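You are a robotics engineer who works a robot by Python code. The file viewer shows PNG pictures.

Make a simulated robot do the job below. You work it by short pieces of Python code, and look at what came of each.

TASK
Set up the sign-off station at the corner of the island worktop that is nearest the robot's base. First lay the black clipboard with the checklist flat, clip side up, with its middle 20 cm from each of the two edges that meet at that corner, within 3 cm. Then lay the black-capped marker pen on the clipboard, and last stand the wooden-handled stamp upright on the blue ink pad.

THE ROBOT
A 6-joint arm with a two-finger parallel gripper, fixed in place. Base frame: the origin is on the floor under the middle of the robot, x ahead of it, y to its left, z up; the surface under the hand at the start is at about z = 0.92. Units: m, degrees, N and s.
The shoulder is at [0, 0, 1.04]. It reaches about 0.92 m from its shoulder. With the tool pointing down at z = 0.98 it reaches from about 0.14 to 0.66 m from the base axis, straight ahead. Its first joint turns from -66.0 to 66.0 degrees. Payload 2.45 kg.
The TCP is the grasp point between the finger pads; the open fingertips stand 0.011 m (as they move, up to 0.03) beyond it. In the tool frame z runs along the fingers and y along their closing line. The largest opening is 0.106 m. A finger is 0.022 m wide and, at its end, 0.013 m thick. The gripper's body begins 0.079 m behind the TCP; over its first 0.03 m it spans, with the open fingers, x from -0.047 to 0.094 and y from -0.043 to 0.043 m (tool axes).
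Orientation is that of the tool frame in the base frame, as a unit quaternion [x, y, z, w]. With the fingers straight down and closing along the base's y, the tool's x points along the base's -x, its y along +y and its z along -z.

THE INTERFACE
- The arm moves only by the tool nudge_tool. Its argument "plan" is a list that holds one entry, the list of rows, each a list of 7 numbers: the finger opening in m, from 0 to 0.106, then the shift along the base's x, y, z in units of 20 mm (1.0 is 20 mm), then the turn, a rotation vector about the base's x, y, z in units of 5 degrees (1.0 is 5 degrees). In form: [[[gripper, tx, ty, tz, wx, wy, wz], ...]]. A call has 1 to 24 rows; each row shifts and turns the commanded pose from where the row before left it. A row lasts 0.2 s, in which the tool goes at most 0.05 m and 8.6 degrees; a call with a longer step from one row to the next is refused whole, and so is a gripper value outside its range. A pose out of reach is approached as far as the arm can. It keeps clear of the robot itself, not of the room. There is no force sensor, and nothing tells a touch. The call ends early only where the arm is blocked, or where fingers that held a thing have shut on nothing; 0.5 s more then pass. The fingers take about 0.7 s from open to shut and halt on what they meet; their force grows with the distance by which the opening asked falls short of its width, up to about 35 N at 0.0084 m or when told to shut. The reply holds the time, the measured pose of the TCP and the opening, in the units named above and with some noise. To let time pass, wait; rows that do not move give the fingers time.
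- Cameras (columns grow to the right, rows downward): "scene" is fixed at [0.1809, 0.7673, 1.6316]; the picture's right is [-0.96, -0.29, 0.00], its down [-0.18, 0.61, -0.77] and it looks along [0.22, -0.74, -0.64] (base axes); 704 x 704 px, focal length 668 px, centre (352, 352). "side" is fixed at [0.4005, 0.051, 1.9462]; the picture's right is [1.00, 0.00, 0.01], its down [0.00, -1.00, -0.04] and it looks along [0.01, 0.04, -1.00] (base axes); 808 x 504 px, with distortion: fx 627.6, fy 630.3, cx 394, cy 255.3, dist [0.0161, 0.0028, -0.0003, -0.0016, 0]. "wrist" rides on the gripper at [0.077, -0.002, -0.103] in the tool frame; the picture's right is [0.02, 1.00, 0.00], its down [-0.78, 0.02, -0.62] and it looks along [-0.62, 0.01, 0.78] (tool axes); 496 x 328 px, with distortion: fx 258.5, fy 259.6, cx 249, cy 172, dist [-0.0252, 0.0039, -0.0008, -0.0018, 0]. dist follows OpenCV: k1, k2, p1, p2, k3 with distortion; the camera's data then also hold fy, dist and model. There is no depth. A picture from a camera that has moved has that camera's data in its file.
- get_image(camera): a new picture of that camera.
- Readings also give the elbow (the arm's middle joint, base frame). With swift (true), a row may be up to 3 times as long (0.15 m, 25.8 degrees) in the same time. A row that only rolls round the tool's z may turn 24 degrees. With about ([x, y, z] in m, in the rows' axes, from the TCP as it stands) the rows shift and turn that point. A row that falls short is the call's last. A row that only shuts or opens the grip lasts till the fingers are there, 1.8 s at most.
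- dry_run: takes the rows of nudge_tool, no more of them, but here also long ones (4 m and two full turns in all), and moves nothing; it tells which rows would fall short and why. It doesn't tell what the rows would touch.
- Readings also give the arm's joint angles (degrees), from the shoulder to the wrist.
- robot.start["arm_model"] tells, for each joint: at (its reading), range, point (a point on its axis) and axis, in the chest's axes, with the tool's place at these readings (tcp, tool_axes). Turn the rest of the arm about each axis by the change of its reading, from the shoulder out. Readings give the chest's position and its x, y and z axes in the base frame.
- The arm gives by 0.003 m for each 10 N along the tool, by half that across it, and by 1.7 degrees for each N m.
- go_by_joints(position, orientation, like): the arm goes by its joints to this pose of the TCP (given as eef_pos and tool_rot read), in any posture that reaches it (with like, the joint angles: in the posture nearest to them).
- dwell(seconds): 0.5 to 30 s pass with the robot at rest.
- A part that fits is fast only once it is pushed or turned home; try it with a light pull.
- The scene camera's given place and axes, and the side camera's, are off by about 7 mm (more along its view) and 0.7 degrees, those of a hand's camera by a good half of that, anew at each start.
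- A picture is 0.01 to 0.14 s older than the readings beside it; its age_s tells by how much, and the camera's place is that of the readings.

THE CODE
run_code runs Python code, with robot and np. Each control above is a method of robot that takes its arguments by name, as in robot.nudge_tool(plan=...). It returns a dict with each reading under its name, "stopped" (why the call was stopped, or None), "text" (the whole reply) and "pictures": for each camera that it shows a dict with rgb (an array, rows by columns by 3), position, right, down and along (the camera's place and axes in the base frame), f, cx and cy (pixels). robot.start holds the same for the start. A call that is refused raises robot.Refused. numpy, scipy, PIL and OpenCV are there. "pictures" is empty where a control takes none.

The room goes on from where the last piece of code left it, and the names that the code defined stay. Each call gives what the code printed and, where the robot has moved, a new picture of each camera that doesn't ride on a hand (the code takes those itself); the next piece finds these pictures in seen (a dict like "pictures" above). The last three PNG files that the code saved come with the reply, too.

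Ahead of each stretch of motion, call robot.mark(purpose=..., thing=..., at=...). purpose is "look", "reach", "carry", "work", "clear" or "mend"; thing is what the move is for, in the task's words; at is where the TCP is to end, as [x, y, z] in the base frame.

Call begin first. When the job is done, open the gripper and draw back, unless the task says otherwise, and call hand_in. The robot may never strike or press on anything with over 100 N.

Request:
begin()

```text
The code runs in /workdir/runs/start0.
t: 0.0
eef_pos: [0.3906, 0.0407, 1.2065]
tool_rot: [-0.001, 1.0, 0.0, 0.002]
opening: 0.1062
joint angles: [-6.0, 3.0, 0.0, 73.6, 0.1, 89.9, 5.9]
elbow: [0.0166, 0.0004, 1.3509]
chest position: [-0.0001, -0.0013, 1.0393]
chest axes: [[1.0, 0.0, 0.0], [0.0, 1.0, 0.0], [0.0, 0.0, 1.0]]
at 0 s; pictures: scene, side
```

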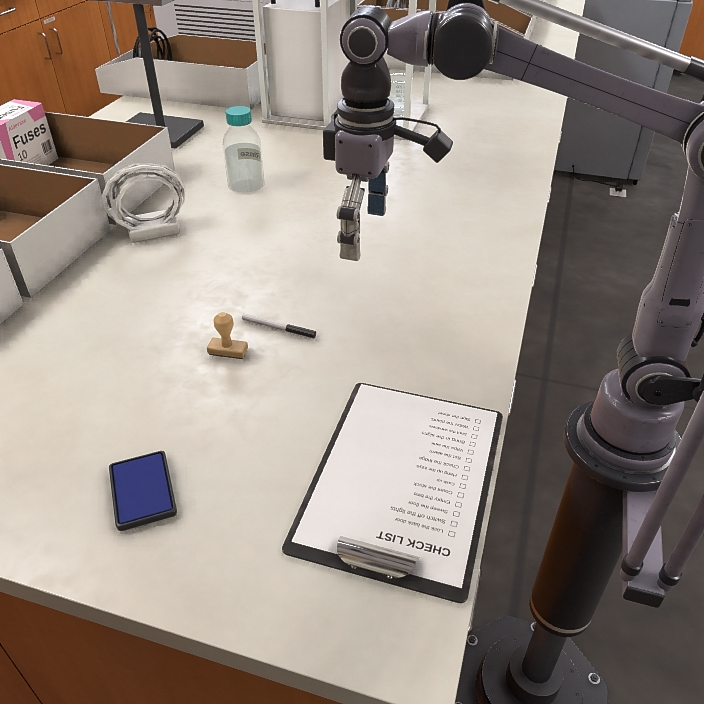

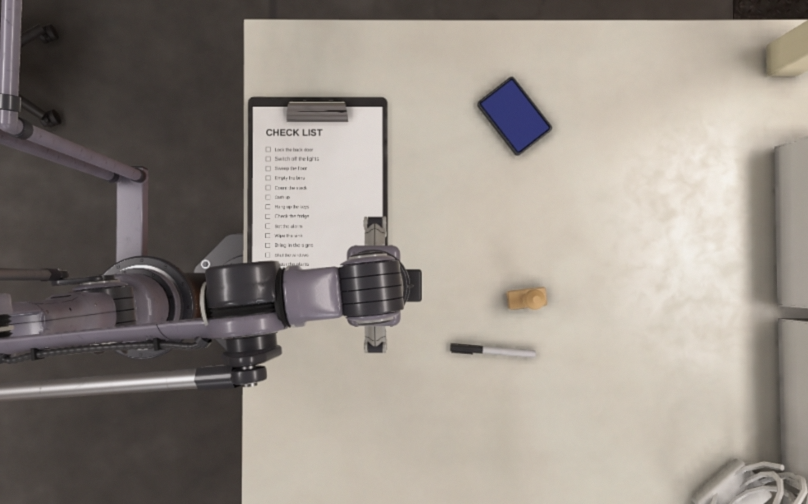

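```python
import cv2, json
from PIL import Image
s=robot.start
print(s.keys())
print(s['text'])
print(s['arm_model'])
for k,v in s['pictures'].items():
    print(k,{a:b for a,b in v.items() if a!='rgb'})
w=robot.get_image(camera='wrist')
print(w.keys(), w['text'])
p=w['pictures']['wrist']
print({a:b for a,b in p.items() if a!='rgb'})
Image.fromarray(p['rgb']).resize((992,656),Image.LANCZOS).save('w.png')
Image.fromarray(s['pictures']['side']['rgb']).resize((1616,1008),Image.LANCZOS).save('side.png')
Image.fromarray(s['pictures']['scene']['rgb']).resize((1408,1408),Image.LANCZOS).save('scene.png')
```

```text
dict_keys(['stopped', 'text', 't', 'eef_pos', 'tool_rot', 'opening', 'joint angles', 'elbow', 'chest position', 'chest axes', 'pictures', 'arm_model'])
t: 0.0
eef_pos: [0.3906, 0.0407, 1.2065]
tool_rot: [-0.001, 1.0, 0.0, 0.002]
opening: 0.1062
joint angles: [-6.0, 3.0, 0.0, 73.6, 0.1, 89.9, 5.9]
elbow: [0.0166, 0.0004, 1.3509]
chest position: [-0.0001, -0.0013, 1.0393]
chest axes: [[1.0, 0.0, 0.0], [0.0, 1.0, 0.0], [0.0, 0.0, 1.0]]
{'at': [-6.01, 2.95, 0.0, 73.64, 0.11, 89.93, 5.92], 'range': [[-64.0, 64.0], [-52.0, 84.0], [0.0, 0.0], [28.0, 167.0], [-164.0, 164.0], [-115.0, 115.0], [-172.0, 172.0]], 'point': [[0.0, 0.0, -0.115], [0.0, 0.0, 0.0], [0.0048, 0.0005, 0.0935], [0.016, 0.0017, 0.3116], [0.2908, 0.0306, 0.3927], [0.3902, 0.0411, 0.3927], [0.3903, 0.0412, 0.3287]], 'axis': [[0.0, 0.0, -1.0], [0.0, 0.0, 0.0], [0.0, 0.0, 0.0], [0.0, 0.0, 0.0], [0.9945, 0.1047, 0.0], [-0.1047, 0.9945, 0.0018], [0.001, 0.002, -1.0]], 'slides': [False, False, False, False, False, False, False], 'tcp': [0.3905, 0.0415, 0.1667], 'tool_axes': [[-1.0, -0.0015, -0.001], [-0.0015, 1.0, 0.002], [0.001, 0.002, -1.0]]}
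scene {'position': array([0.1809, 0.7673, 1.6316]), 'right': array([-0.9572, -0.2894,  0.    ]), 'down': array([-0.185 ,  0.612 , -0.7689]), 'along': array([ 0.2225, -0.736 , -0.6394]), 'f': 668.1, 'cx': 352.0, 'cy': 352.0, 'age_s': 0.12}
wrist {'position': array([0.315 , 0.039 , 1.3098]), 'right': array([-0.0229,  0.9997,  0.0018]), 'down': array([0.7834, 0.0168, 0.6213]), 'along': array([ 0.6211,  0.0158, -0.7836]), 'f': 258.5, 'cx': 249.0, 'cy': 172.0, 'fy': 259.6, 'dist': array([-0.0252,  0.0039, -0.0008, -0.0018,  0.    ]), 'model': 'radial', 'age_s': 0.029}
side {'position': array([0.4005, 0.051 , 1.9462]), 'right': array([0.9999, 0.    , 0.0118]), 'down': array([ 4.000e-04, -9.993e-01, -3.690e-02]), 'along': array([ 0.0118,  0.0369, -0.9992]), 'f': 627.6, 'cx': 394.0, 'cy': 255.3, 'fy': 630.3, 'dist': array([ 0.0161,  0.0028, -0.0003, -0.0016,  0.    ]), 'model': 'radial', 'age_s': 0.073}
dict_keys(['stopped', 'text', 'taken', 'pictures']) taken
{'position': array([0.315 , 0.039 , 1.3098]), 'right': array([-0.0229,  0.9997,  0.0018]), 'down': array([0.7834, 0.0168, 0.6213]), 'along': array([ 0.6211,  0.0158, -0.7836]), 'f': 258.5, 'cx': 249.0, 'cy': 172.0, 'fy': 259.6, 'dist': array([-0.0252,  0.0039, -0.0008, -0.0018,  0.    ]), 'model': 'radial', 'age_s': 0.029}
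at 0 s; pictures: w.png, side.png, scene.png
```

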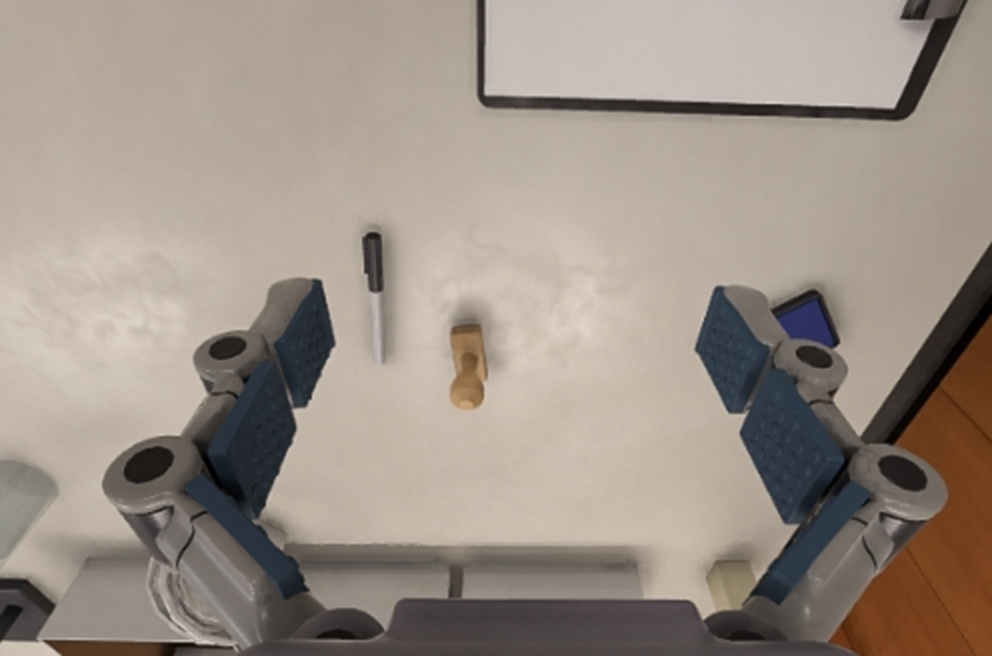

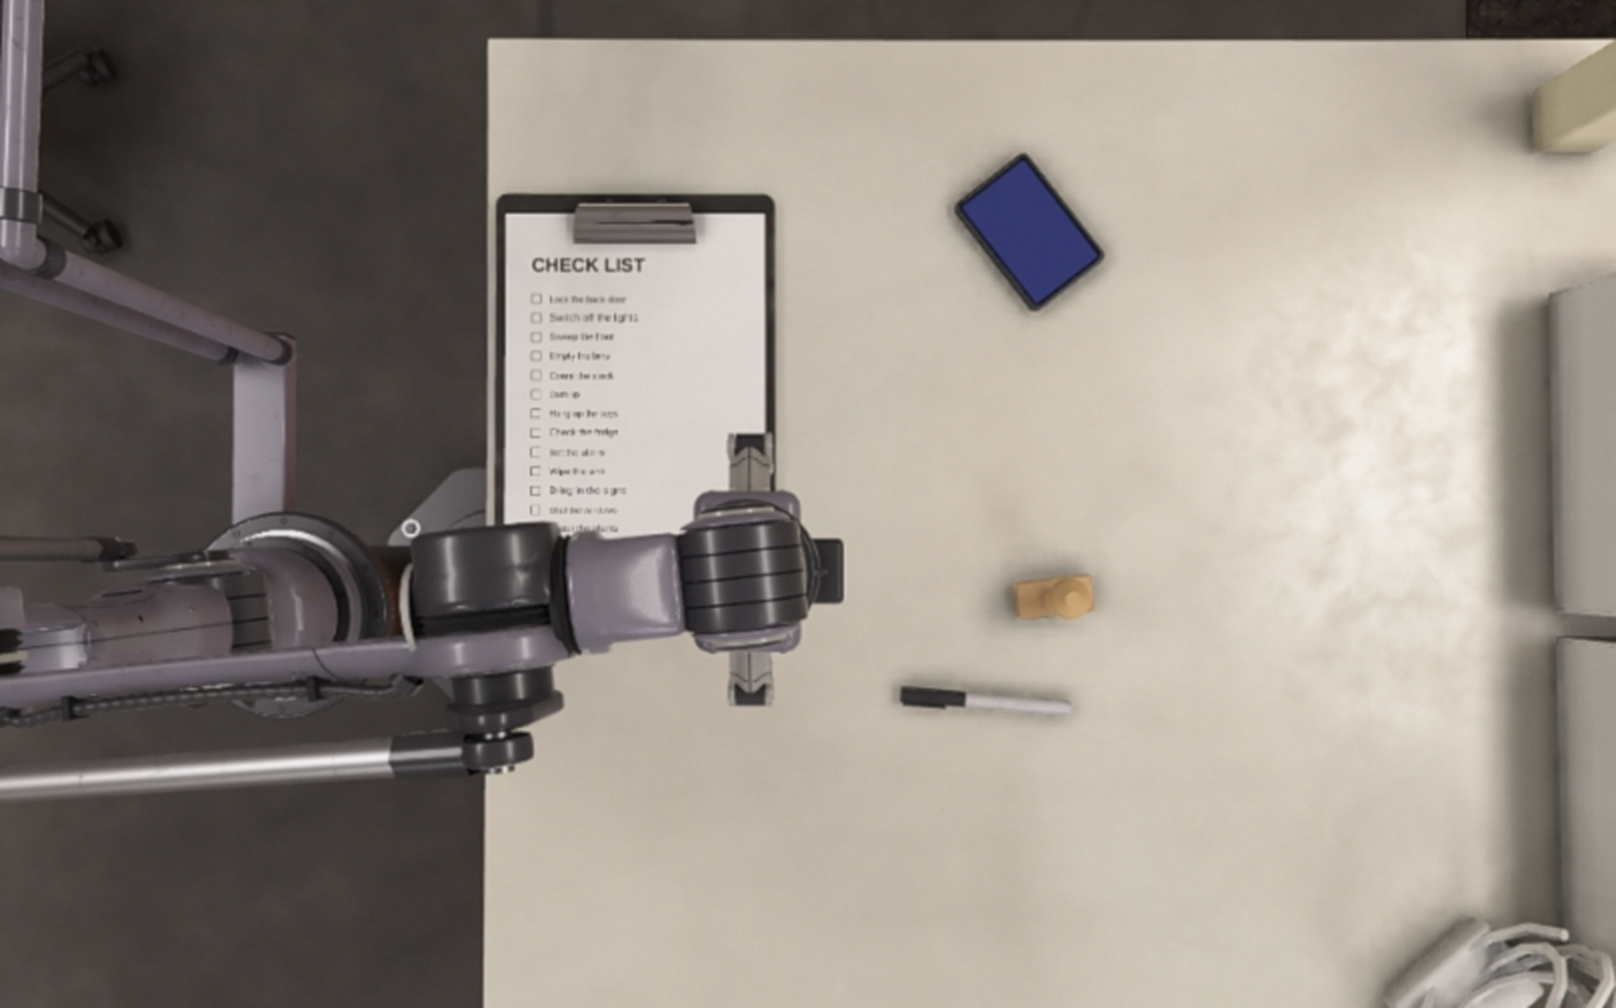

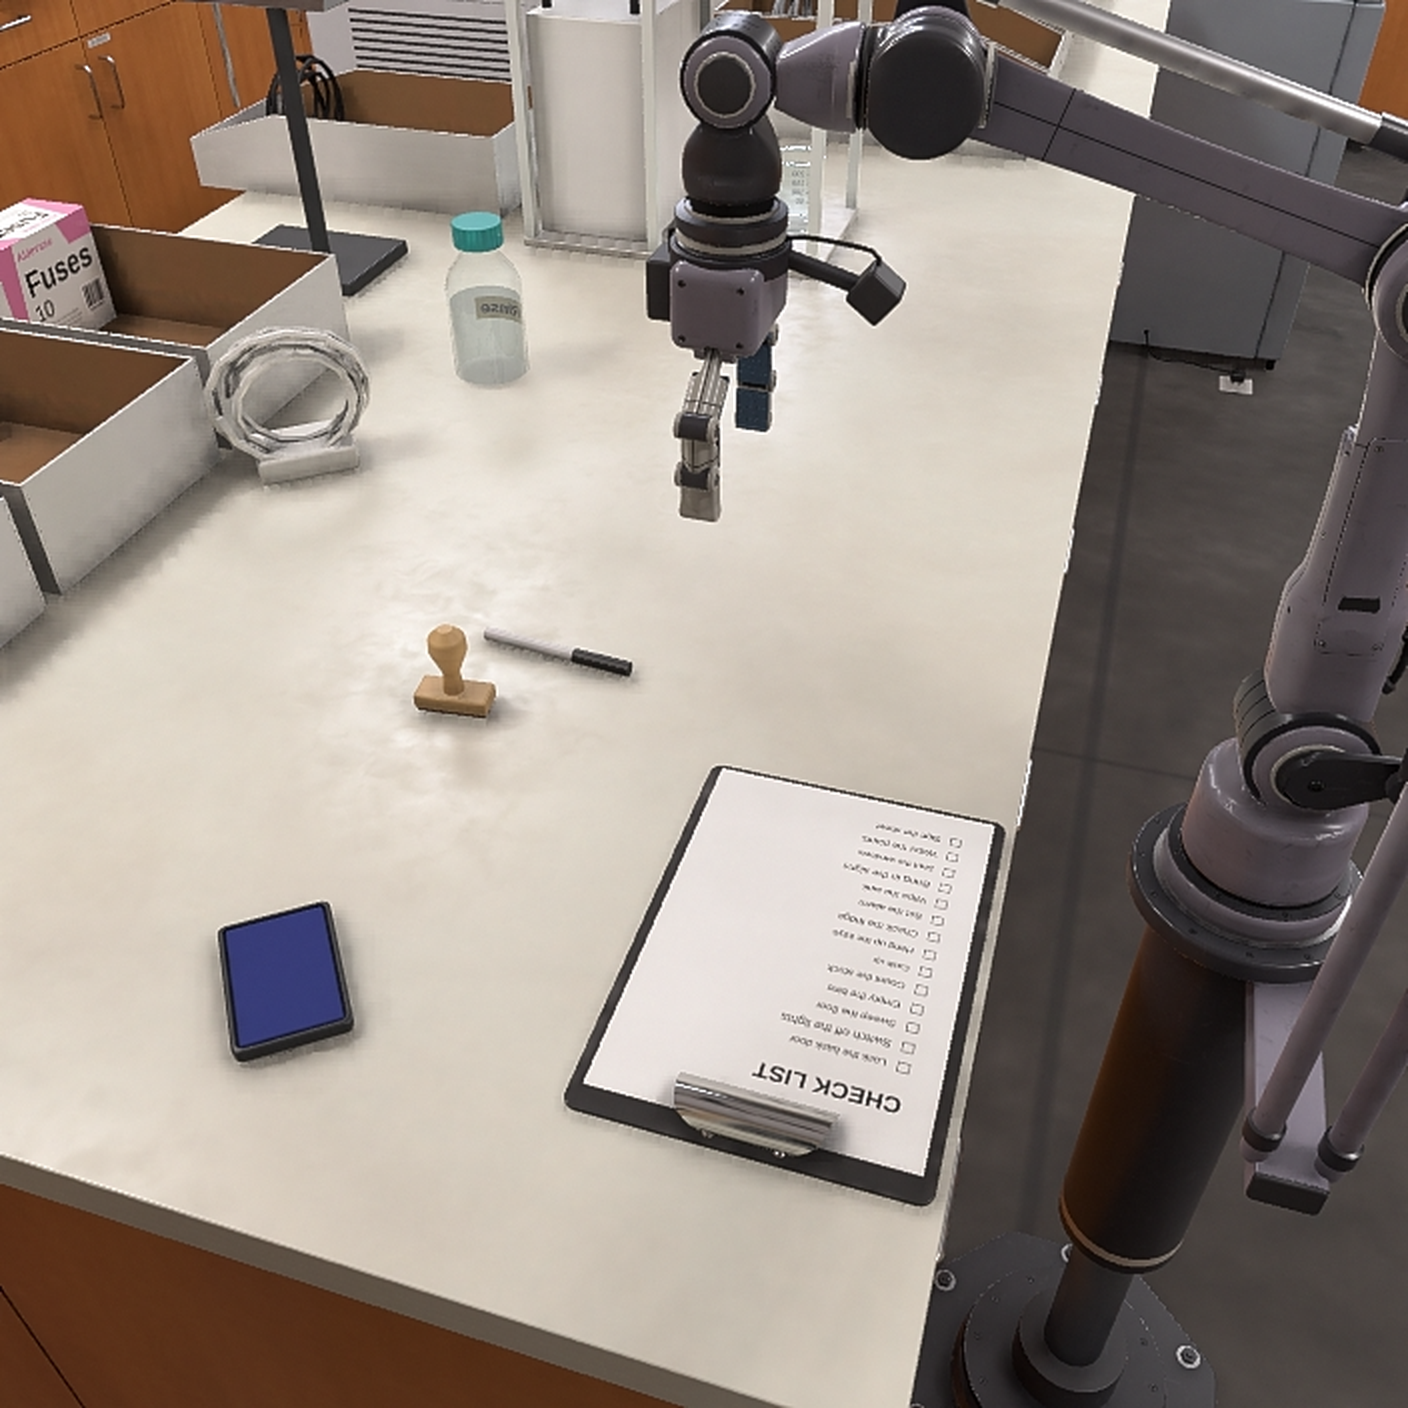

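```python
from scipy.spatial.transform import Rotation as R
P0=dict(s['pictures']); P0['wrist']=p
def ray(c,u,v):
    K=np.array([[c['f'],0,c['cx']],[0,c.get('fy',c['f']),c['cy']],[0,0,1.]])
    d=np.array(c.get('dist',np.zeros(5)),float)
    x,y=cv2.undistortPoints(np.array([[[u,v]]],float),K,d)[0,0]
    r=c['right']*x+c['down']*y+c['along']
    return np.array(c['position']),r/np.linalg.norm(r)
def onz(c,u,v,z):
    o,r=ray(c,u,v); return o+r*(z-o[2])/r[2]
def proj(c,X):
    X=np.atleast_2d(X)-c['position']
    Q=np.stack([X@c['right'],X@c['down'],X@c['along']],1)
    K=np.array([[c['f'],0,c['cx']],[0,c.get('fy',c['f']),c['cy']],[0,0,1.]])
    return cv2.projectPoints(Q,np.zeros(3),np.zeros(3),K,np.array(c.get('dist',np.zeros(5)),float))[0][:,0]
def tri(obs):
    A=np.zeros((3,3));b=np.zeros(3);L=[]
    for c,u,v in obs:
        o,r=ray(c,u,v);M=np.eye(3)-np.outer(r,r);A+=M;b+=M@o;L.append((o,M))
    X=np.linalg.solve(A,b)
    return X,[round(float(np.linalg.norm(M@(X-o))),4) for o,M in L]
from PIL import ImageDraw
def crop(c,box,k,name,grid=10,pts=None):
    x0,y0,x1,y1=box
    im=Image.fromarray(c['rgb']).crop(box).resize(((x1-x0)*k,(y1-y0)*k),Image.BICUBIC)
    d=ImageDraw.Draw(im)
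    for x in range((x0//grid+1)*grid,x1,grid):
        X=(x-x0+.5)*k; d.line([X,0,X,8],fill='red'); d.text((X+2,8),str(x),fill='red')
        for y in range((y0//grid+1)*grid,y1,grid):
            Y=(y-y0+.5)*k; d.ellipse([X-1,Y-1,X+1,Y+1],fill='red')
    for y in range((y0//grid+1)*grid,y1,grid):
        Y=(y-y0+.5)*k; d.line([0,Y,8,Y],fill='red'); d.text((10,Y-4),str(y),fill='red')
    if pts is not None:
        for u,v in pts:
            X=(u-x0+.5)*k;Y=(v-y0+.5)*k; d.ellipse([X-3,Y-3,X+3,Y+3],outline='lime')
    im.save(name)
np.set_printoptions(precision=4,suppress=True)
sd,sc,wr=P0['side'],P0['scene'],P0['wrist']
for n,(u,v) in dict(corner=(243.5,19),edgeS=(241.5,500),edgeE=(730,19.5),cbTL=(248,97),cbTR=(387,97),pad=(514.5,115.5),penA=(450,348),penB=(536,354),stamp=(526,298)).items():
    print(n,onz(sd,u,v,.92))
for n,(u,v) in dict(e1=(456,700),e2=(566,100),e3=(0,578),e4=(420,700),cbTL=(468,603),cbTR=(281,552),cbBR=(358,382),cbBL=(503,412),penA=(316,334),penB=(242,317)).items():
    print('sc',n,onz(sc,u,v,.92))
crop(sc,(270,500,490,620),6,'a.png')
crop(sd,(235,80,400,150),8,'b.png')
crop(sc,(190,290,330,370),9,'c.png')
```

```text
corner [0.165  0.4766 0.92  ]
edgeS [ 0.1686 -0.302   0.92  ]
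edgeE [0.9712 0.4791 0.92  ]
cbTL [0.173  0.3478 0.92  ]
cbTR [0.4012 0.349  0.92  ]
pad [0.6119 0.3191 0.92  ]
penA [ 0.5039 -0.0615  0.92  ]
penB [ 0.6443 -0.0714  0.92  ]
stamp [0.6287 0.0194 0.92  ]
sc e1 [0.1653 0.451  0.92  ]
sc e2 [ 0.1517 -1.3907  0.92  ]
sc e3 [0.7064 0.4694 0.92  ]
sc e4 [0.2005 0.4616 0.92  ]
sc cbTL [0.1708 0.3408 0.92  ]
sc cbTR [0.4009 0.3401 0.92  ]
sc cbBR [0.398  0.0164 0.92  ]
sc cbBL [0.1704 0.0175 0.92  ]
sc penA [ 0.5019 -0.0803  0.92  ]
sc penB [ 0.6439 -0.0884  0.92  ]
at 0 s; pictures: a.png, b.png, c.png
```

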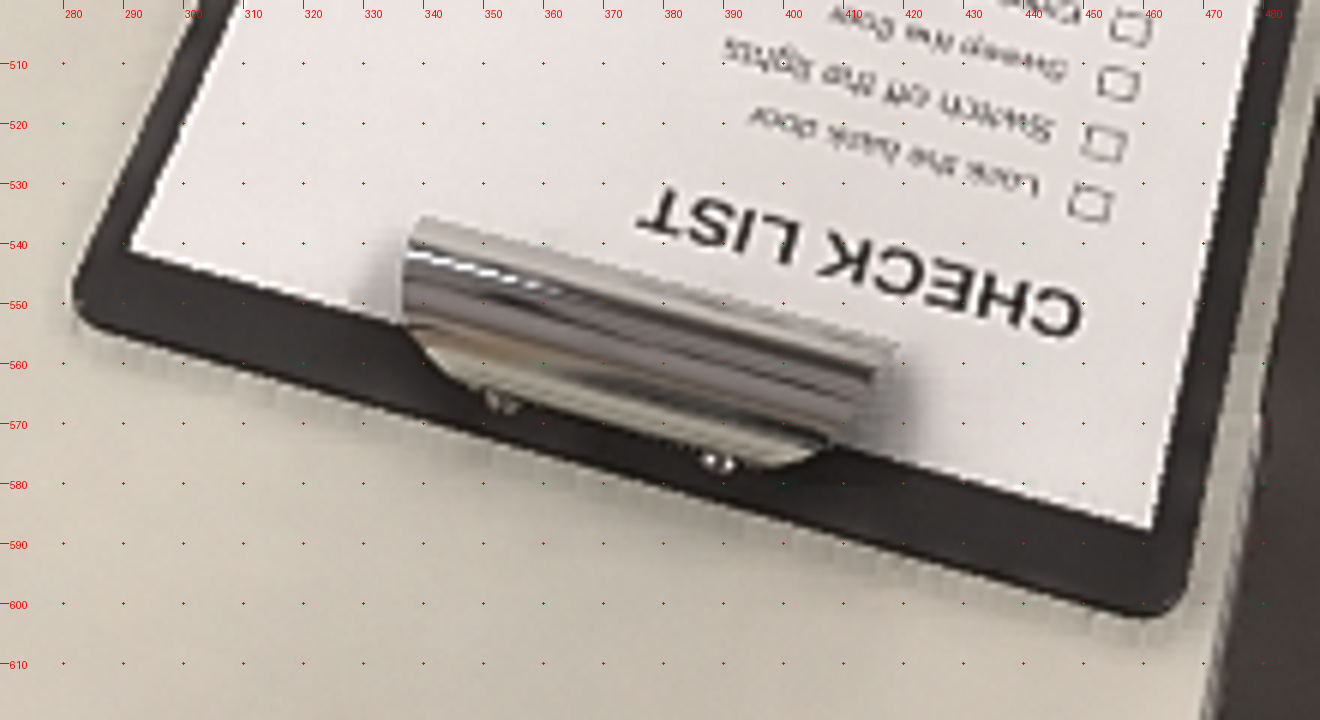

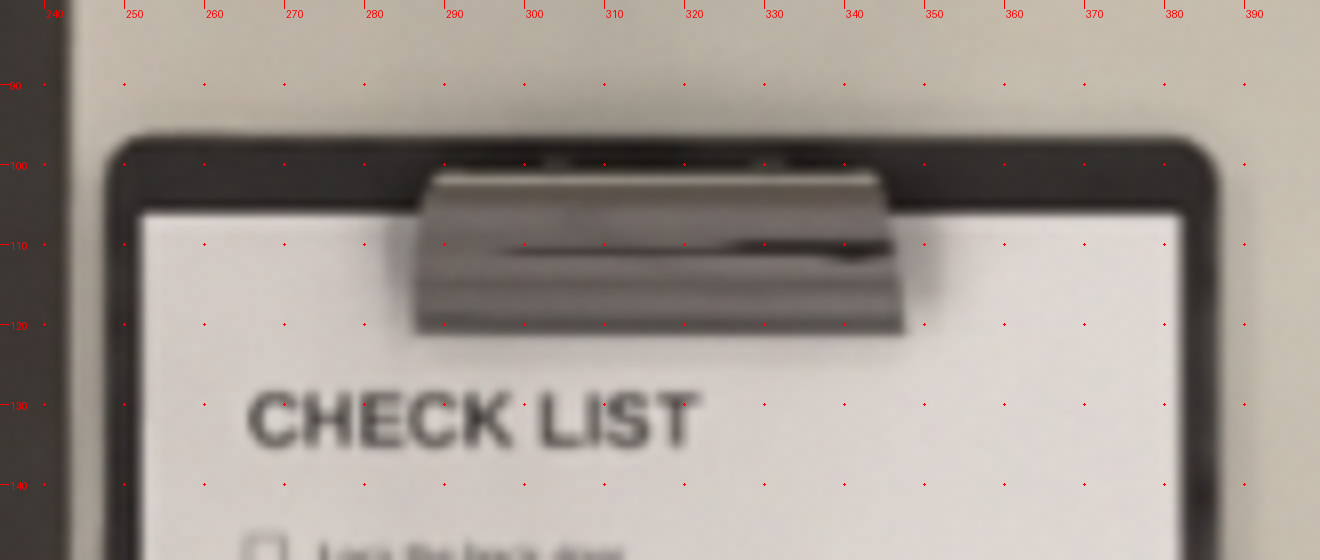

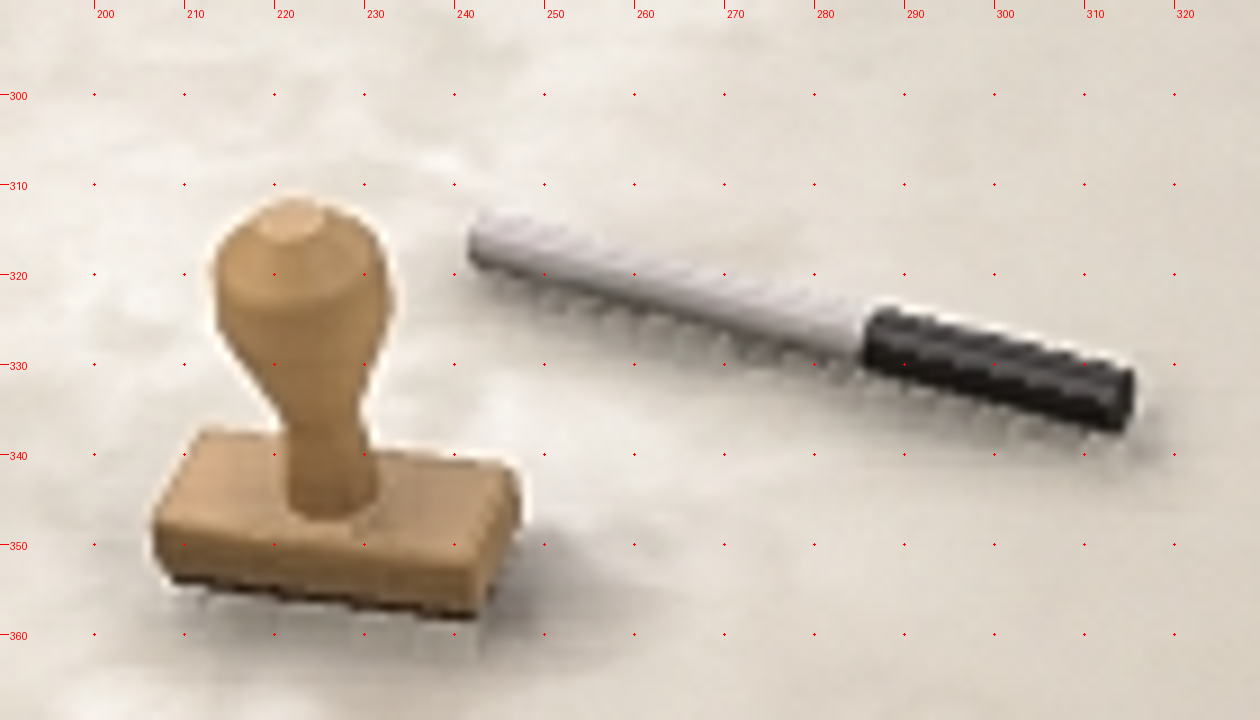

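```python
def avg(cam,n=6):
    L=[robot.get_image(camera=cam)['pictures'][cam] for i in range(n)]
    c=dict(L[-1]); c['rgb']=np.mean([l['rgb'].astype(float) for l in L],0).round().astype(np.uint8)
    for k in ['position','right','down','along']: c[k]=np.mean([l[k] for l in L],0)
    return c
sd,sc,wr=avg('side'),avg('scene'),avg('wrist')
crop(wr,(225,0,496,75),5,'a.png')
crop(wr,(165,105,265,215),9,'b.png')
crop(sd,(440,275,560,370),10,'c.png')
```

```text
at 0 s; pictures: a.png, b.png, c.png
```

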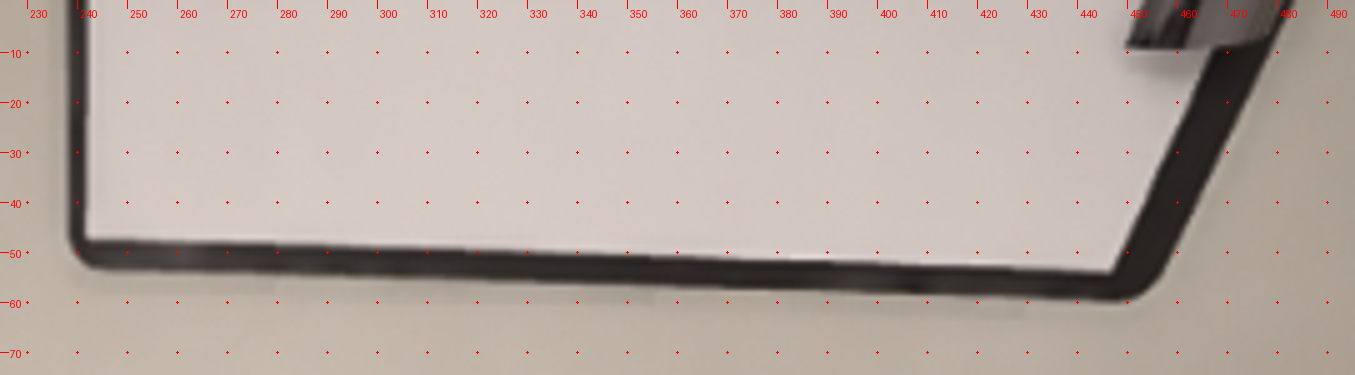

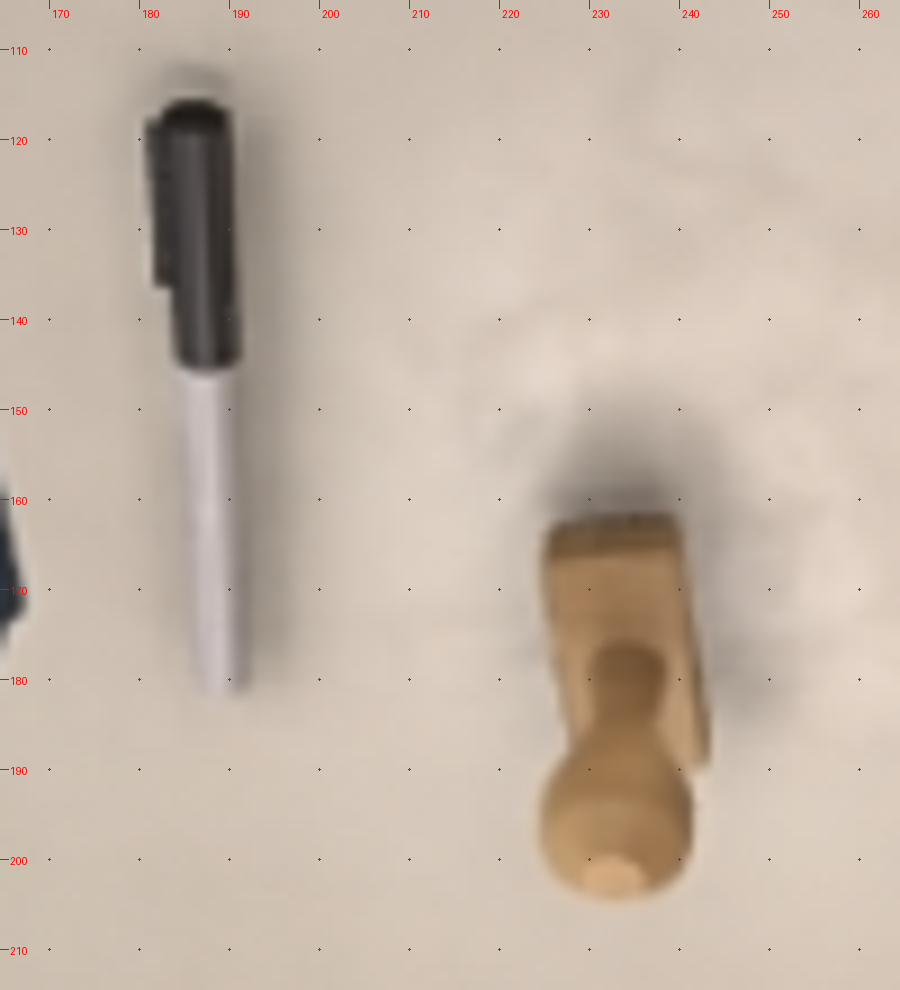

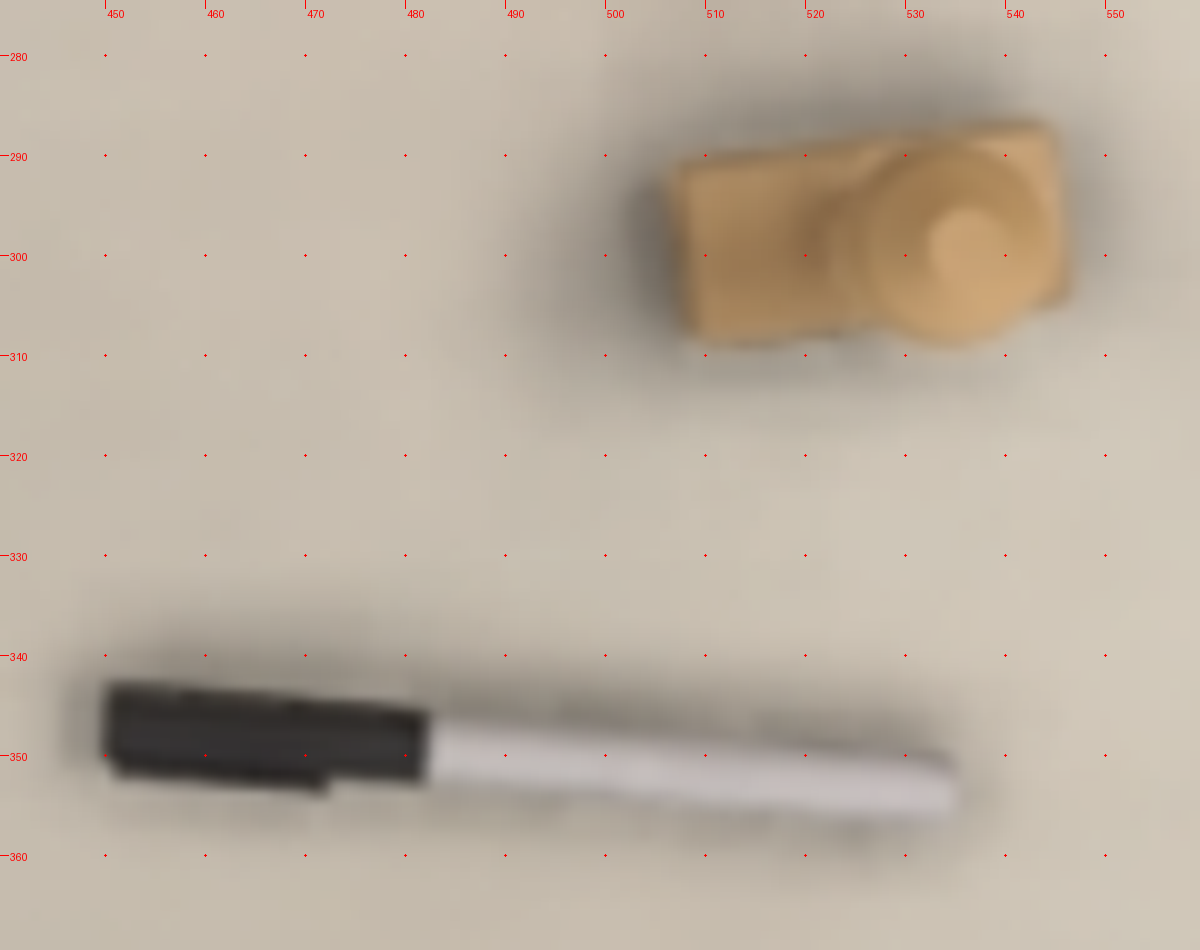

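```python
crop(sc,(95,440,195,540),10,'a.png')
crop(sd,(465,65,565,165),10,'b.png')
crop(sc,(340,370,530,440),7,'c.png')
```

```text
at 0 s; pictures: a.png, b.png, c.png
```

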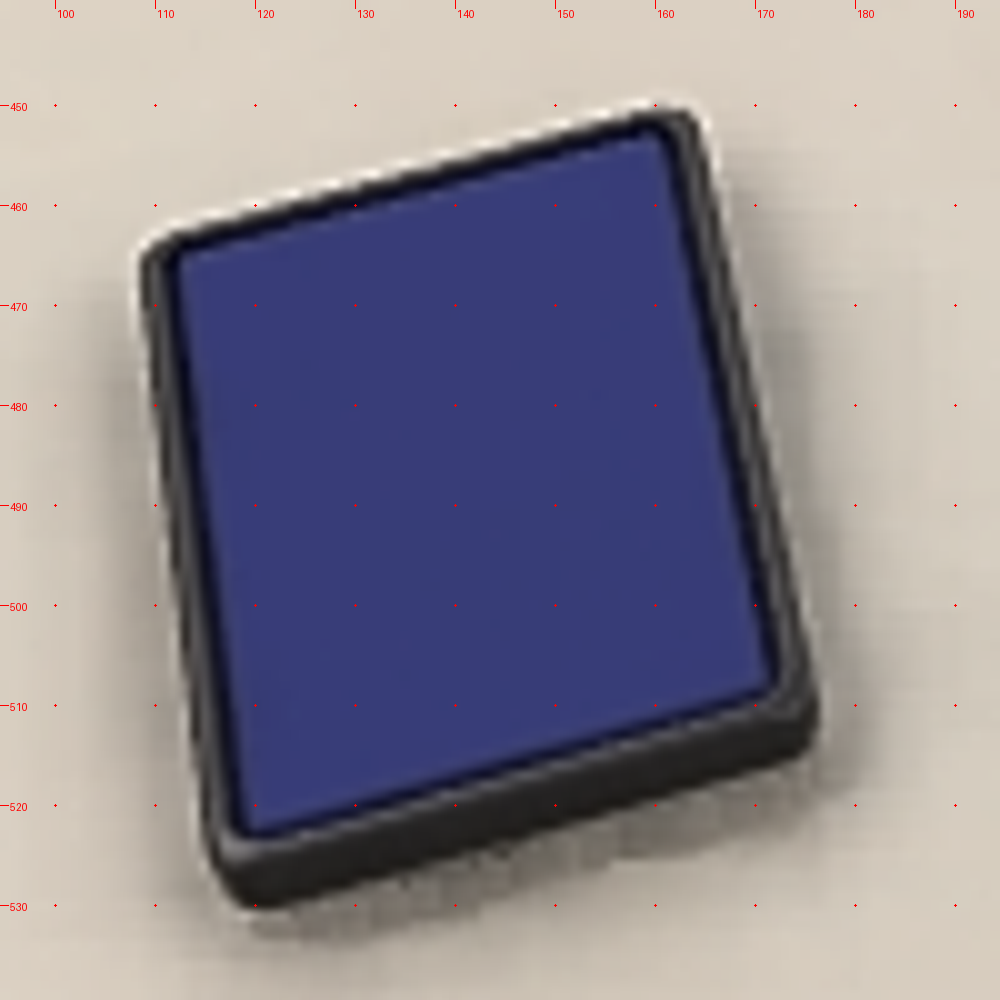

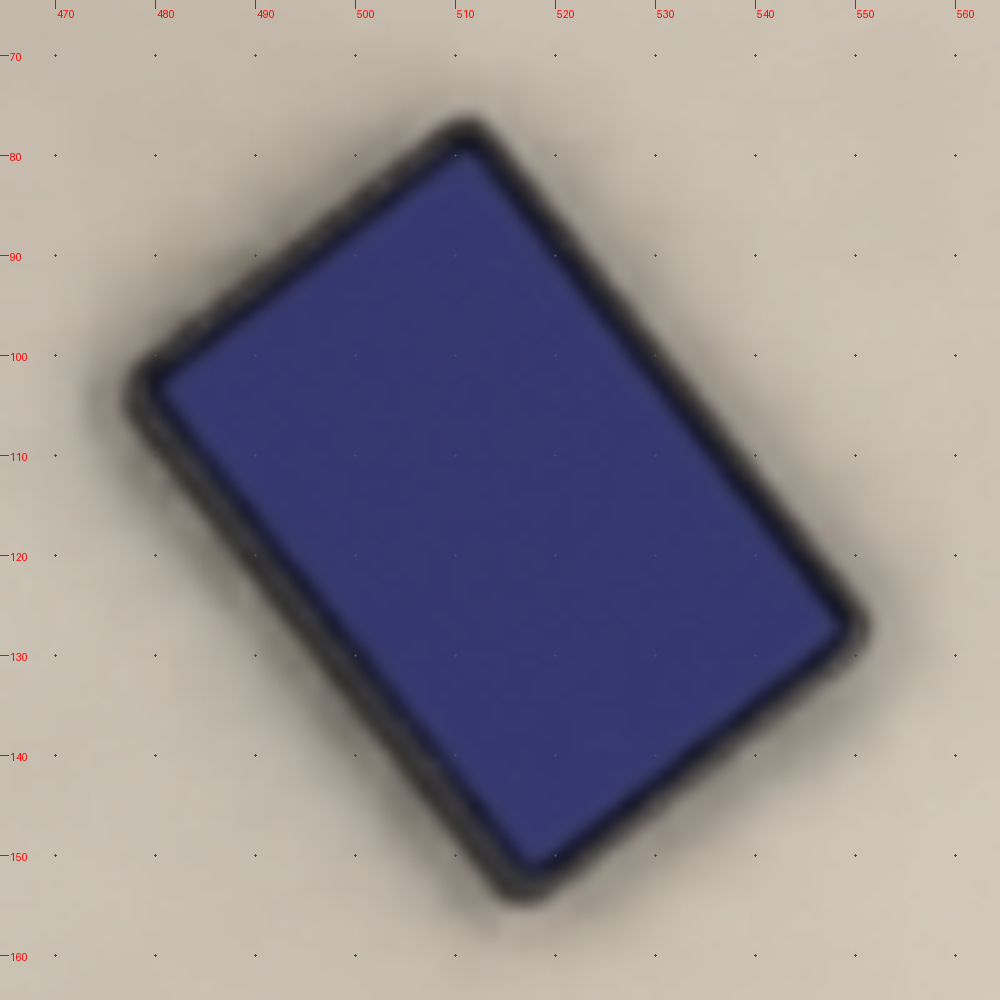

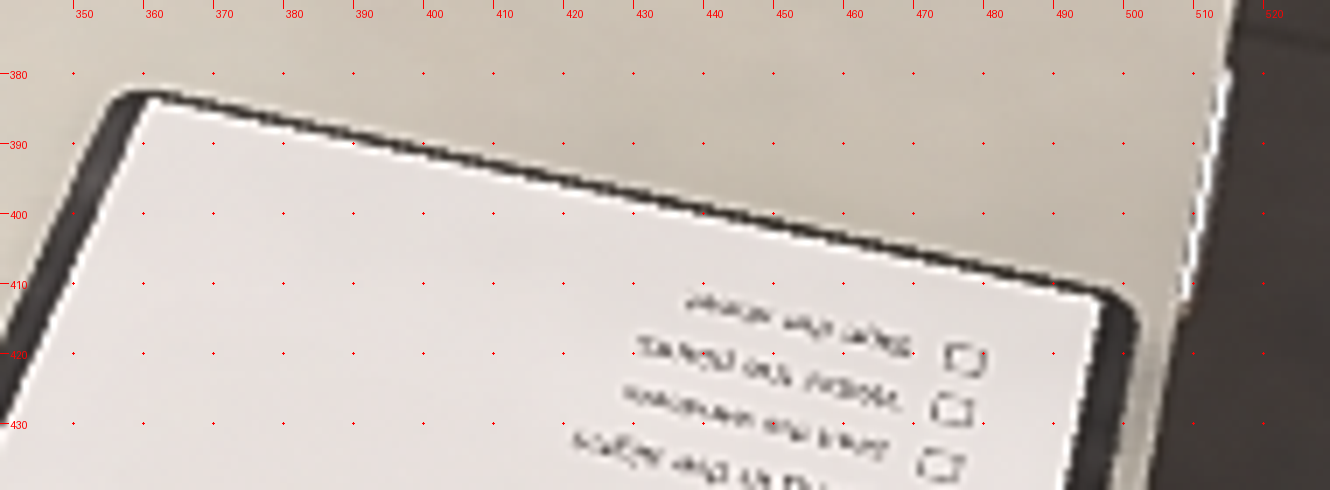

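```python
crop(sc,(315,160,415,270),9,'a.png')
crop(sd,(335,205,430,365),6,'b.png')
crop(wr,(120,125,440,225),5,'c.png')
```

```text
at 0 s; pictures: a.png, b.png, c.png
```

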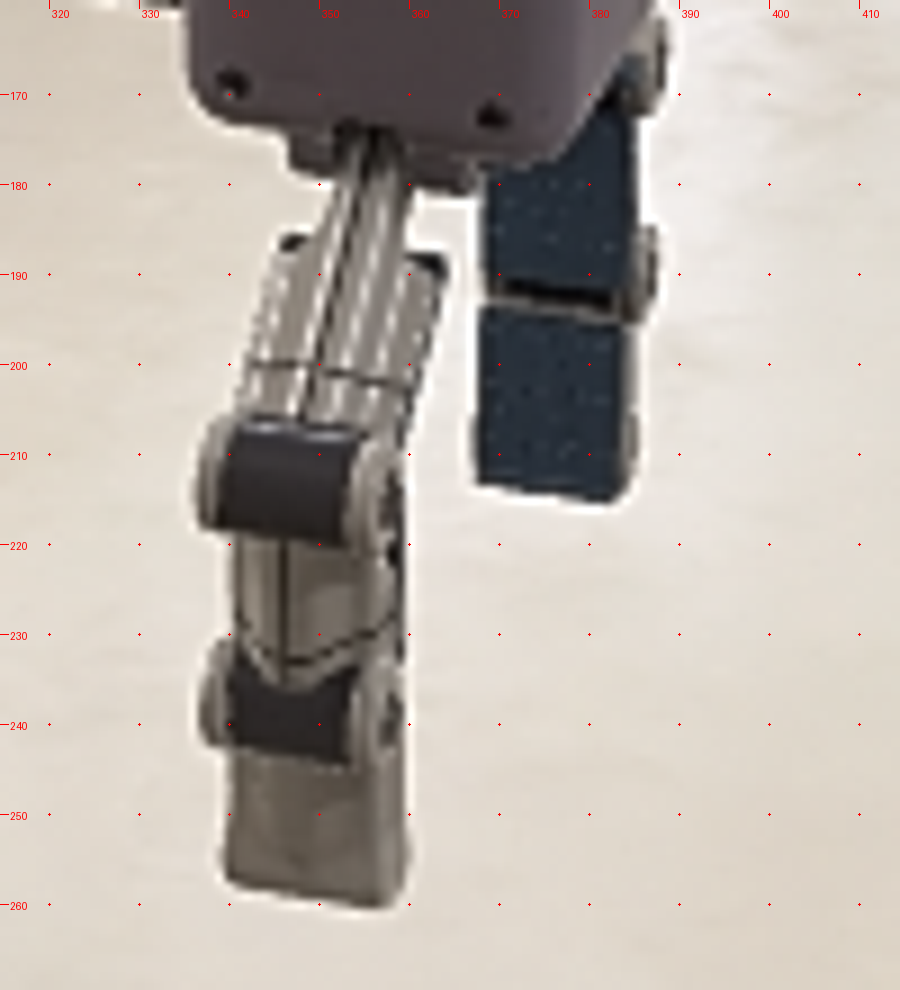

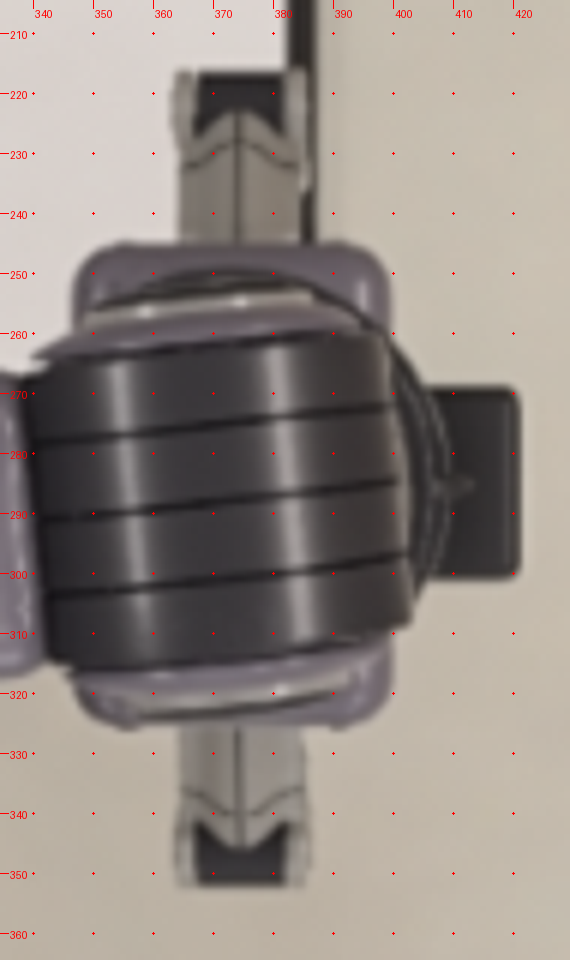

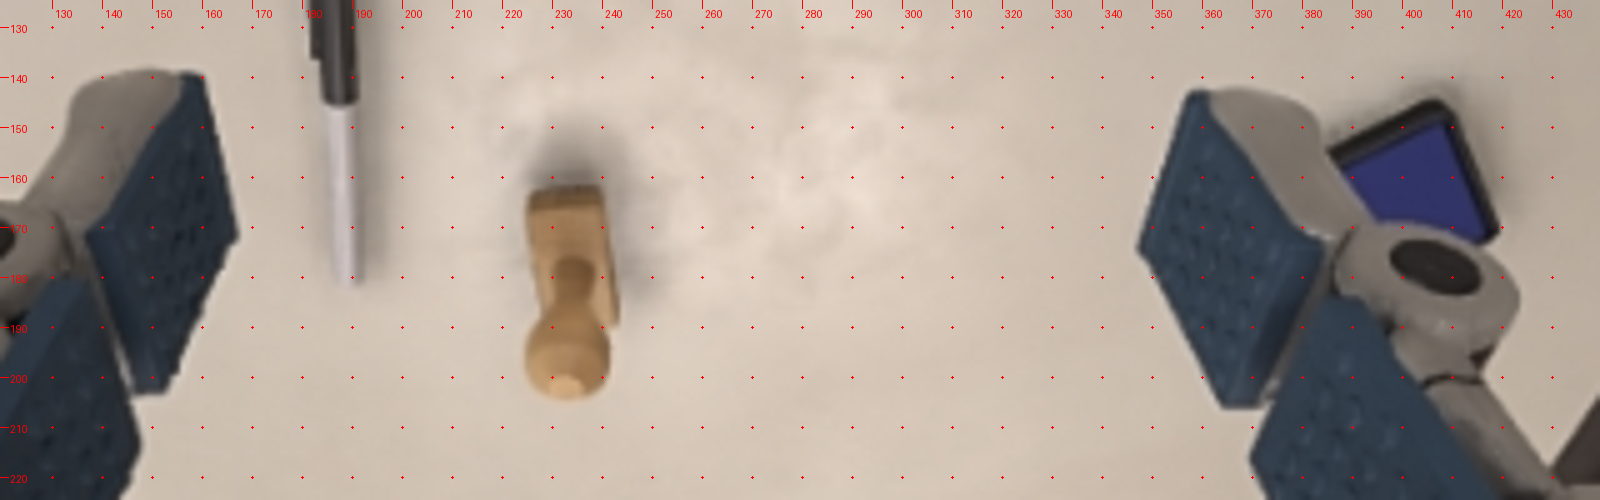

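```python
from scipy.optimize import least_squares
def corr(c,d):
    # d: shift and turn in the camera's own axes
    c=dict(c); A=np.stack([c['right'],c['down'],c['along']],1)
    U,_,Vt=np.linalg.svd(A);A=U@Vt
    c['position']=c['position']+A@d[:3]
    B=A@R.from_rotvec(d[3:]).as_matrix()
    c['right'],c['down'],c['along']=B.T
    return c
views={'sd':(sd,0),'sc':(sc,1),'wr':(wr,2)}
obs={
'pTL':dict(sd=(252.2,106),sc=(461.2,587.7)),
'pTR':dict(sd=(382.2,106.2),sc=(291,540.7),wr=(447.3,54)),
'pBR':dict(sc=(360.8,383.3),wr=(241.6,47.4)),
'lipR':dict(sd=(347.6,121.1),sc=(339.3,535.2),wr=(449.8,9)),
'pad1':dict(sd=(511.2,78.8),sc=(118.8,523.4)),
'pad2':dict(sd=(480.3,103),sc=(171.6,508.3),wr=(407.5,148.8)),
'pad3':dict(sd=(517.7,151.5),sc=(160.3,452.6)),
'pad4':dict(sd=(548.8,127.3),sc=(112,465.3)),
'stop':dict(sd=(536.4,299.2),sc=(222,314),wr=(232.7,201.8)),
'penA':dict(sd=(450,346.6),sc=(314.8,334),wr=(186.2,117.6)),
'penM':dict(sd=(482.2,349.1),sc=(286.3,327),wr=(187.5,144.2)),
'penB':dict(sd=(535,353.4),sc=(242.6,316),wr=(188.9,180.4)),
}
T=np.array(s['eef_pos'])
known=[('sc',T+[0,-.053,-.011],(375,214.3),1.5),
       ('wr',T+[0,-.053,-.011],(163.7,156.3),3),('wr',T+[0,.053,-.011],(352,159.3),3),
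       ('sd',T+[0,0,.05],(374.3,284.3),.7),('sd',T+[0,0,.12],(373.2,285),.7)]
names=list(obs)
def solve(extra=None,verbose=True):
    names=list(obs)
    X0=np.array([tri([(views[k][0],*uv) for k,uv in obs[n].items()])[0] for n in names])
    def f(x):
        D=x[:18].reshape(3,6);X=dict(zip(names,x[18:].reshape(-1,3)))
        C={k:corr(c,D[i]) for k,(c,i) in views.items()}
        r=[]
        for n in names:
            for k,uv in obs[n].items(): r+=list((proj(C[k],X[n])[0]-uv-.5)/.5)
        for k,Xk,uv,sg in known: r+=list((proj(C[k],Xk)[0]-uv-.5)/sg)
        for i,m in enumerate([1,1,.6]):
            r+=list(D[i,:3]/(np.array([.004,.004,.008])*m))+list(D[i,3:]/np.radians(.45*m))
        r+=[(X['pTL'][2]-X['pTR'][2])/.0003,(X['pBR'][2]-X['pTR'][2])/.0003]
        r+=[(X['pad%d'%i][2]-X['pad1'][2])/.0003 for i in (2,3,4)]
        r+=[(X['penA'][2]-X['penM'][2])/.0005,(X['penA'][2]-X['penB'][2]-.0005)/.001,(X['penM'][2]-X['pTR'][2]-.002)/.0015]
        if extra: r+=extra(X,C)
        return np.array(r)
    o=least_squares(f,np.r_[np.zeros(18),X0.ravel()],x_scale=.01)
    D=o.x[:18].reshape(3,6);X=dict(zip(names,o.x[18:].reshape(-1,3)))
    cov=np.linalg.inv(o.jac.T@o.jac);sg=np.sqrt(np.diag(cov))[18:].reshape(-1,3)
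    if verbose:
        print('cost',o.cost,'n',len(o.fun),'max',np.abs(o.fun).max());print(D[:,:3],np.degrees(D[:,3:]))
        for n,g in zip(names,sg):print(n,X[n],g)
    return D,X
D,X=solve()
SD,SC,WR=corr(sd,D[0]),corr(sc,D[1]),corr(wr,D[2])
def oz(c,u,v,z): return onz(c,u+.5,v+.5,z)
def tr(*o): return tri([(c,u+.5,v+.5) for c,u,v in o])
print('paper',np.linalg.norm(X['pTL']-X['pTR']),np.linalg.norm(X['pBR']-X['pTR']))
print('lipL',tr((SD,286.3,121.1),(SC,419.5,557)))
print('rearR',tr((SD,344,101),(SC,346,563.5)),tr((SD,344,101),(SC,346,563.5),(WR,478,6.5)))
print('rearL',tr((SD,289,101),(SC,399,577.5)))
print('rivets',tr((SD,304,100),(SC,389.5,576.5)),tr((SD,330.5,100),(SC,353,566.5)))
```

```text
cost 9.474842117960096 n 98 max 1.898687142312722
[[ 0.0023  0.0007  0.001 ]
 [-0.0012  0.0015  0.0035]
 [-0.0046 -0.0031 -0.0086]] [[-0.2577  0.0534  0.2193]
 [-0.2071 -0.3446 -0.3327]
 [-0.029  -0.1309  0.0549]]
pTL [0.1851 0.3276 0.9188] [0.002  0.0025 0.0032]
pTR [0.3975 0.3273 0.9188] [0.0016 0.0023 0.0032]
pBR [0.3973 0.0268 0.9188] [0.0014 0.0014 0.0032]
lipR [0.3419 0.3026 0.9201] [0.0015 0.0022 0.0032]
pad1 [0.6109 0.3711 0.924 ] [0.0025 0.0027 0.0032]
pad2 [0.5593 0.3308 0.924 ] [0.0022 0.0024 0.0032]
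pad3 [0.6205 0.2514 0.924 ] [0.0025 0.0021 0.0032]
pad4 [0.672  0.2912 0.924 ] [0.0028 0.0024 0.0032]
stop [0.6321 0.0133 0.9917] [0.0024 0.0015 0.003 ]
penA [ 0.5071 -0.0656  0.9208] [0.0018 0.0017 0.0034]
penM [ 0.5599 -0.0698  0.9208] [0.0021 0.0018 0.0034]
penB [ 0.6459 -0.0775  0.92  ] [0.0027 0.002  0.0035]
paper 0.2124509732939833 0.3005361813959388
lipL (array([0.2406, 0.3026, 0.9191]), [0.0003, 0.0003])
rearR (array([0.3294, 0.3357, 0.9135]), [0.006, 0.006]) (array([0.332 , 0.3371, 0.9186]), [0.0036, 0.0093, 0.0062])
rearL (array([0.2514, 0.3364, 0.922 ]), [0.0058, 0.0058])
rivets (array([0.2691, 0.3377, 0.9173]), [0.0006, 0.0006]) (array([0.3134, 0.3379, 0.9177]), [0.0002, 0.0002])
at 0 s; pictures: none, as the robot has not moved
```

```python
ex=lambda X,C:[(np.linalg.norm(X['pTL']-X['pTR'])-.2103)/.001,(np.linalg.norm(X['pBR']-X['pTR'])-.2973)/.001]
D,X=solve(ex)
SD,SC,WR=corr(sd,D[0]),corr(sc,D[1]),corr(wr,D[2])
zp=X['pTR'][2]
pts=[];pw=[]
for h in np.arange(0,.036,.005):
    for uv in [(344,101),(289,101)]:
        Q=oz(SD,*uv,zp+h);pts.append(proj(SC,Q)[0]-.5);pw.append(proj(WR,Q)[0]-.5)
        print(h,Q,pts[-1],pw[-1])
crop(sc,(325,525,430,590),13,'a.png',pts=pts)
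crop(wr,(430,0,496,30),16,'b.png',pts=pw)
crop(sd,(275,90,360,130),16,'c.png')
```

```text
cost 10.377138587199568 n 100 max 1.8426508757103617
[[ 0.0026  0.001   0.0065]
 [-0.001   0.0002  0.0103]
 [-0.0044 -0.0031 -0.0083]] [[-0.2544  0.0108  0.2238]
 [-0.1721 -0.3385 -0.3293]
 [-0.0581 -0.1327  0.0615]]
pTL [0.1866 0.3253 0.9221] [0.0016 0.0018 0.002 ]
pTR [0.3971 0.3249 0.9221] [0.0015 0.0015 0.002 ]
pBR [0.3969 0.0271 0.9221] [0.0013 0.0013 0.002 ]
lipR [0.3421 0.3004 0.9233] [0.0015 0.0015 0.0021]
pad1 [0.6087 0.3683 0.9271] [0.0019 0.0018 0.0022]
pad2 [0.5575 0.3284 0.9271] [0.0017 0.0016 0.0022]
pad3 [0.6182 0.2497 0.9272] [0.0018 0.0016 0.0022]
pad4 [0.6692 0.2891 0.9271] [0.002  0.0017 0.0022]
stop [0.6297 0.0135 0.9943] [0.0017 0.0014 0.0022]
penA [ 0.5058 -0.0647  0.9241] [0.0015 0.0016 0.0023]
penM [ 0.5581 -0.0688  0.9241] [0.0016 0.0016 0.0023]
penB [ 0.6433 -0.0765  0.9233] [0.0019 0.0018 0.0025]
0.0 [0.3357 0.3335 0.9221] [336.1089 559.7128] [475.9428   4.3632]
0.0 [0.2463 0.3334 0.9221] [409.0872 579.7711] [520.1176 -91.3032]
0.005 [0.336  0.3321 0.9271] [336.1522 556.2772] [477.4427   5.0724]
0.005 [0.247  0.332  0.9271] [408.9616 576.1994] [522.2626 -91.2082]
0.01 [0.3363 0.3307 0.9321] [336.1958 552.8233] [478.9767   5.798 ]
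0.01 [0.2478 0.3306 0.9321] [408.8354 572.6092] [524.4629 -91.1114]
0.015 [0.3367 0.3293 0.9371] [336.2396 549.351 ] [480.5459   6.5405]
0.015 [0.2486 0.3292 0.9371] [408.7086 569.0001] [526.7207 -91.0126]
0.02 [0.337  0.3279 0.9421] [336.2837 545.86  ] [482.1517   7.3007]
0.02 [0.2493 0.3278 0.9421] [408.581  565.3722] [529.0384 -90.9118]
0.025 [0.3373 0.3265 0.9471] [336.3279 542.3504] [483.7952   8.079 ]
0.025 [0.2501 0.3264 0.9471] [408.4529 561.7253] [531.4184 -90.8091]
0.03 [0.3377 0.3251 0.9521] [336.3724 538.8218] [485.4778   8.8761]
0.03 [0.2509 0.325  0.9521] [408.324  558.0591] [533.8634 -90.7043]
0.035 [0.338  0.3237 0.9571] [336.4172 535.2742] [487.2009   9.6928]
0.035 [0.2517 0.3236 0.9571] [408.1944 554.3737] [536.3761 -90.5975]
at 0 s; pictures: a.png, b.png, c.png
```

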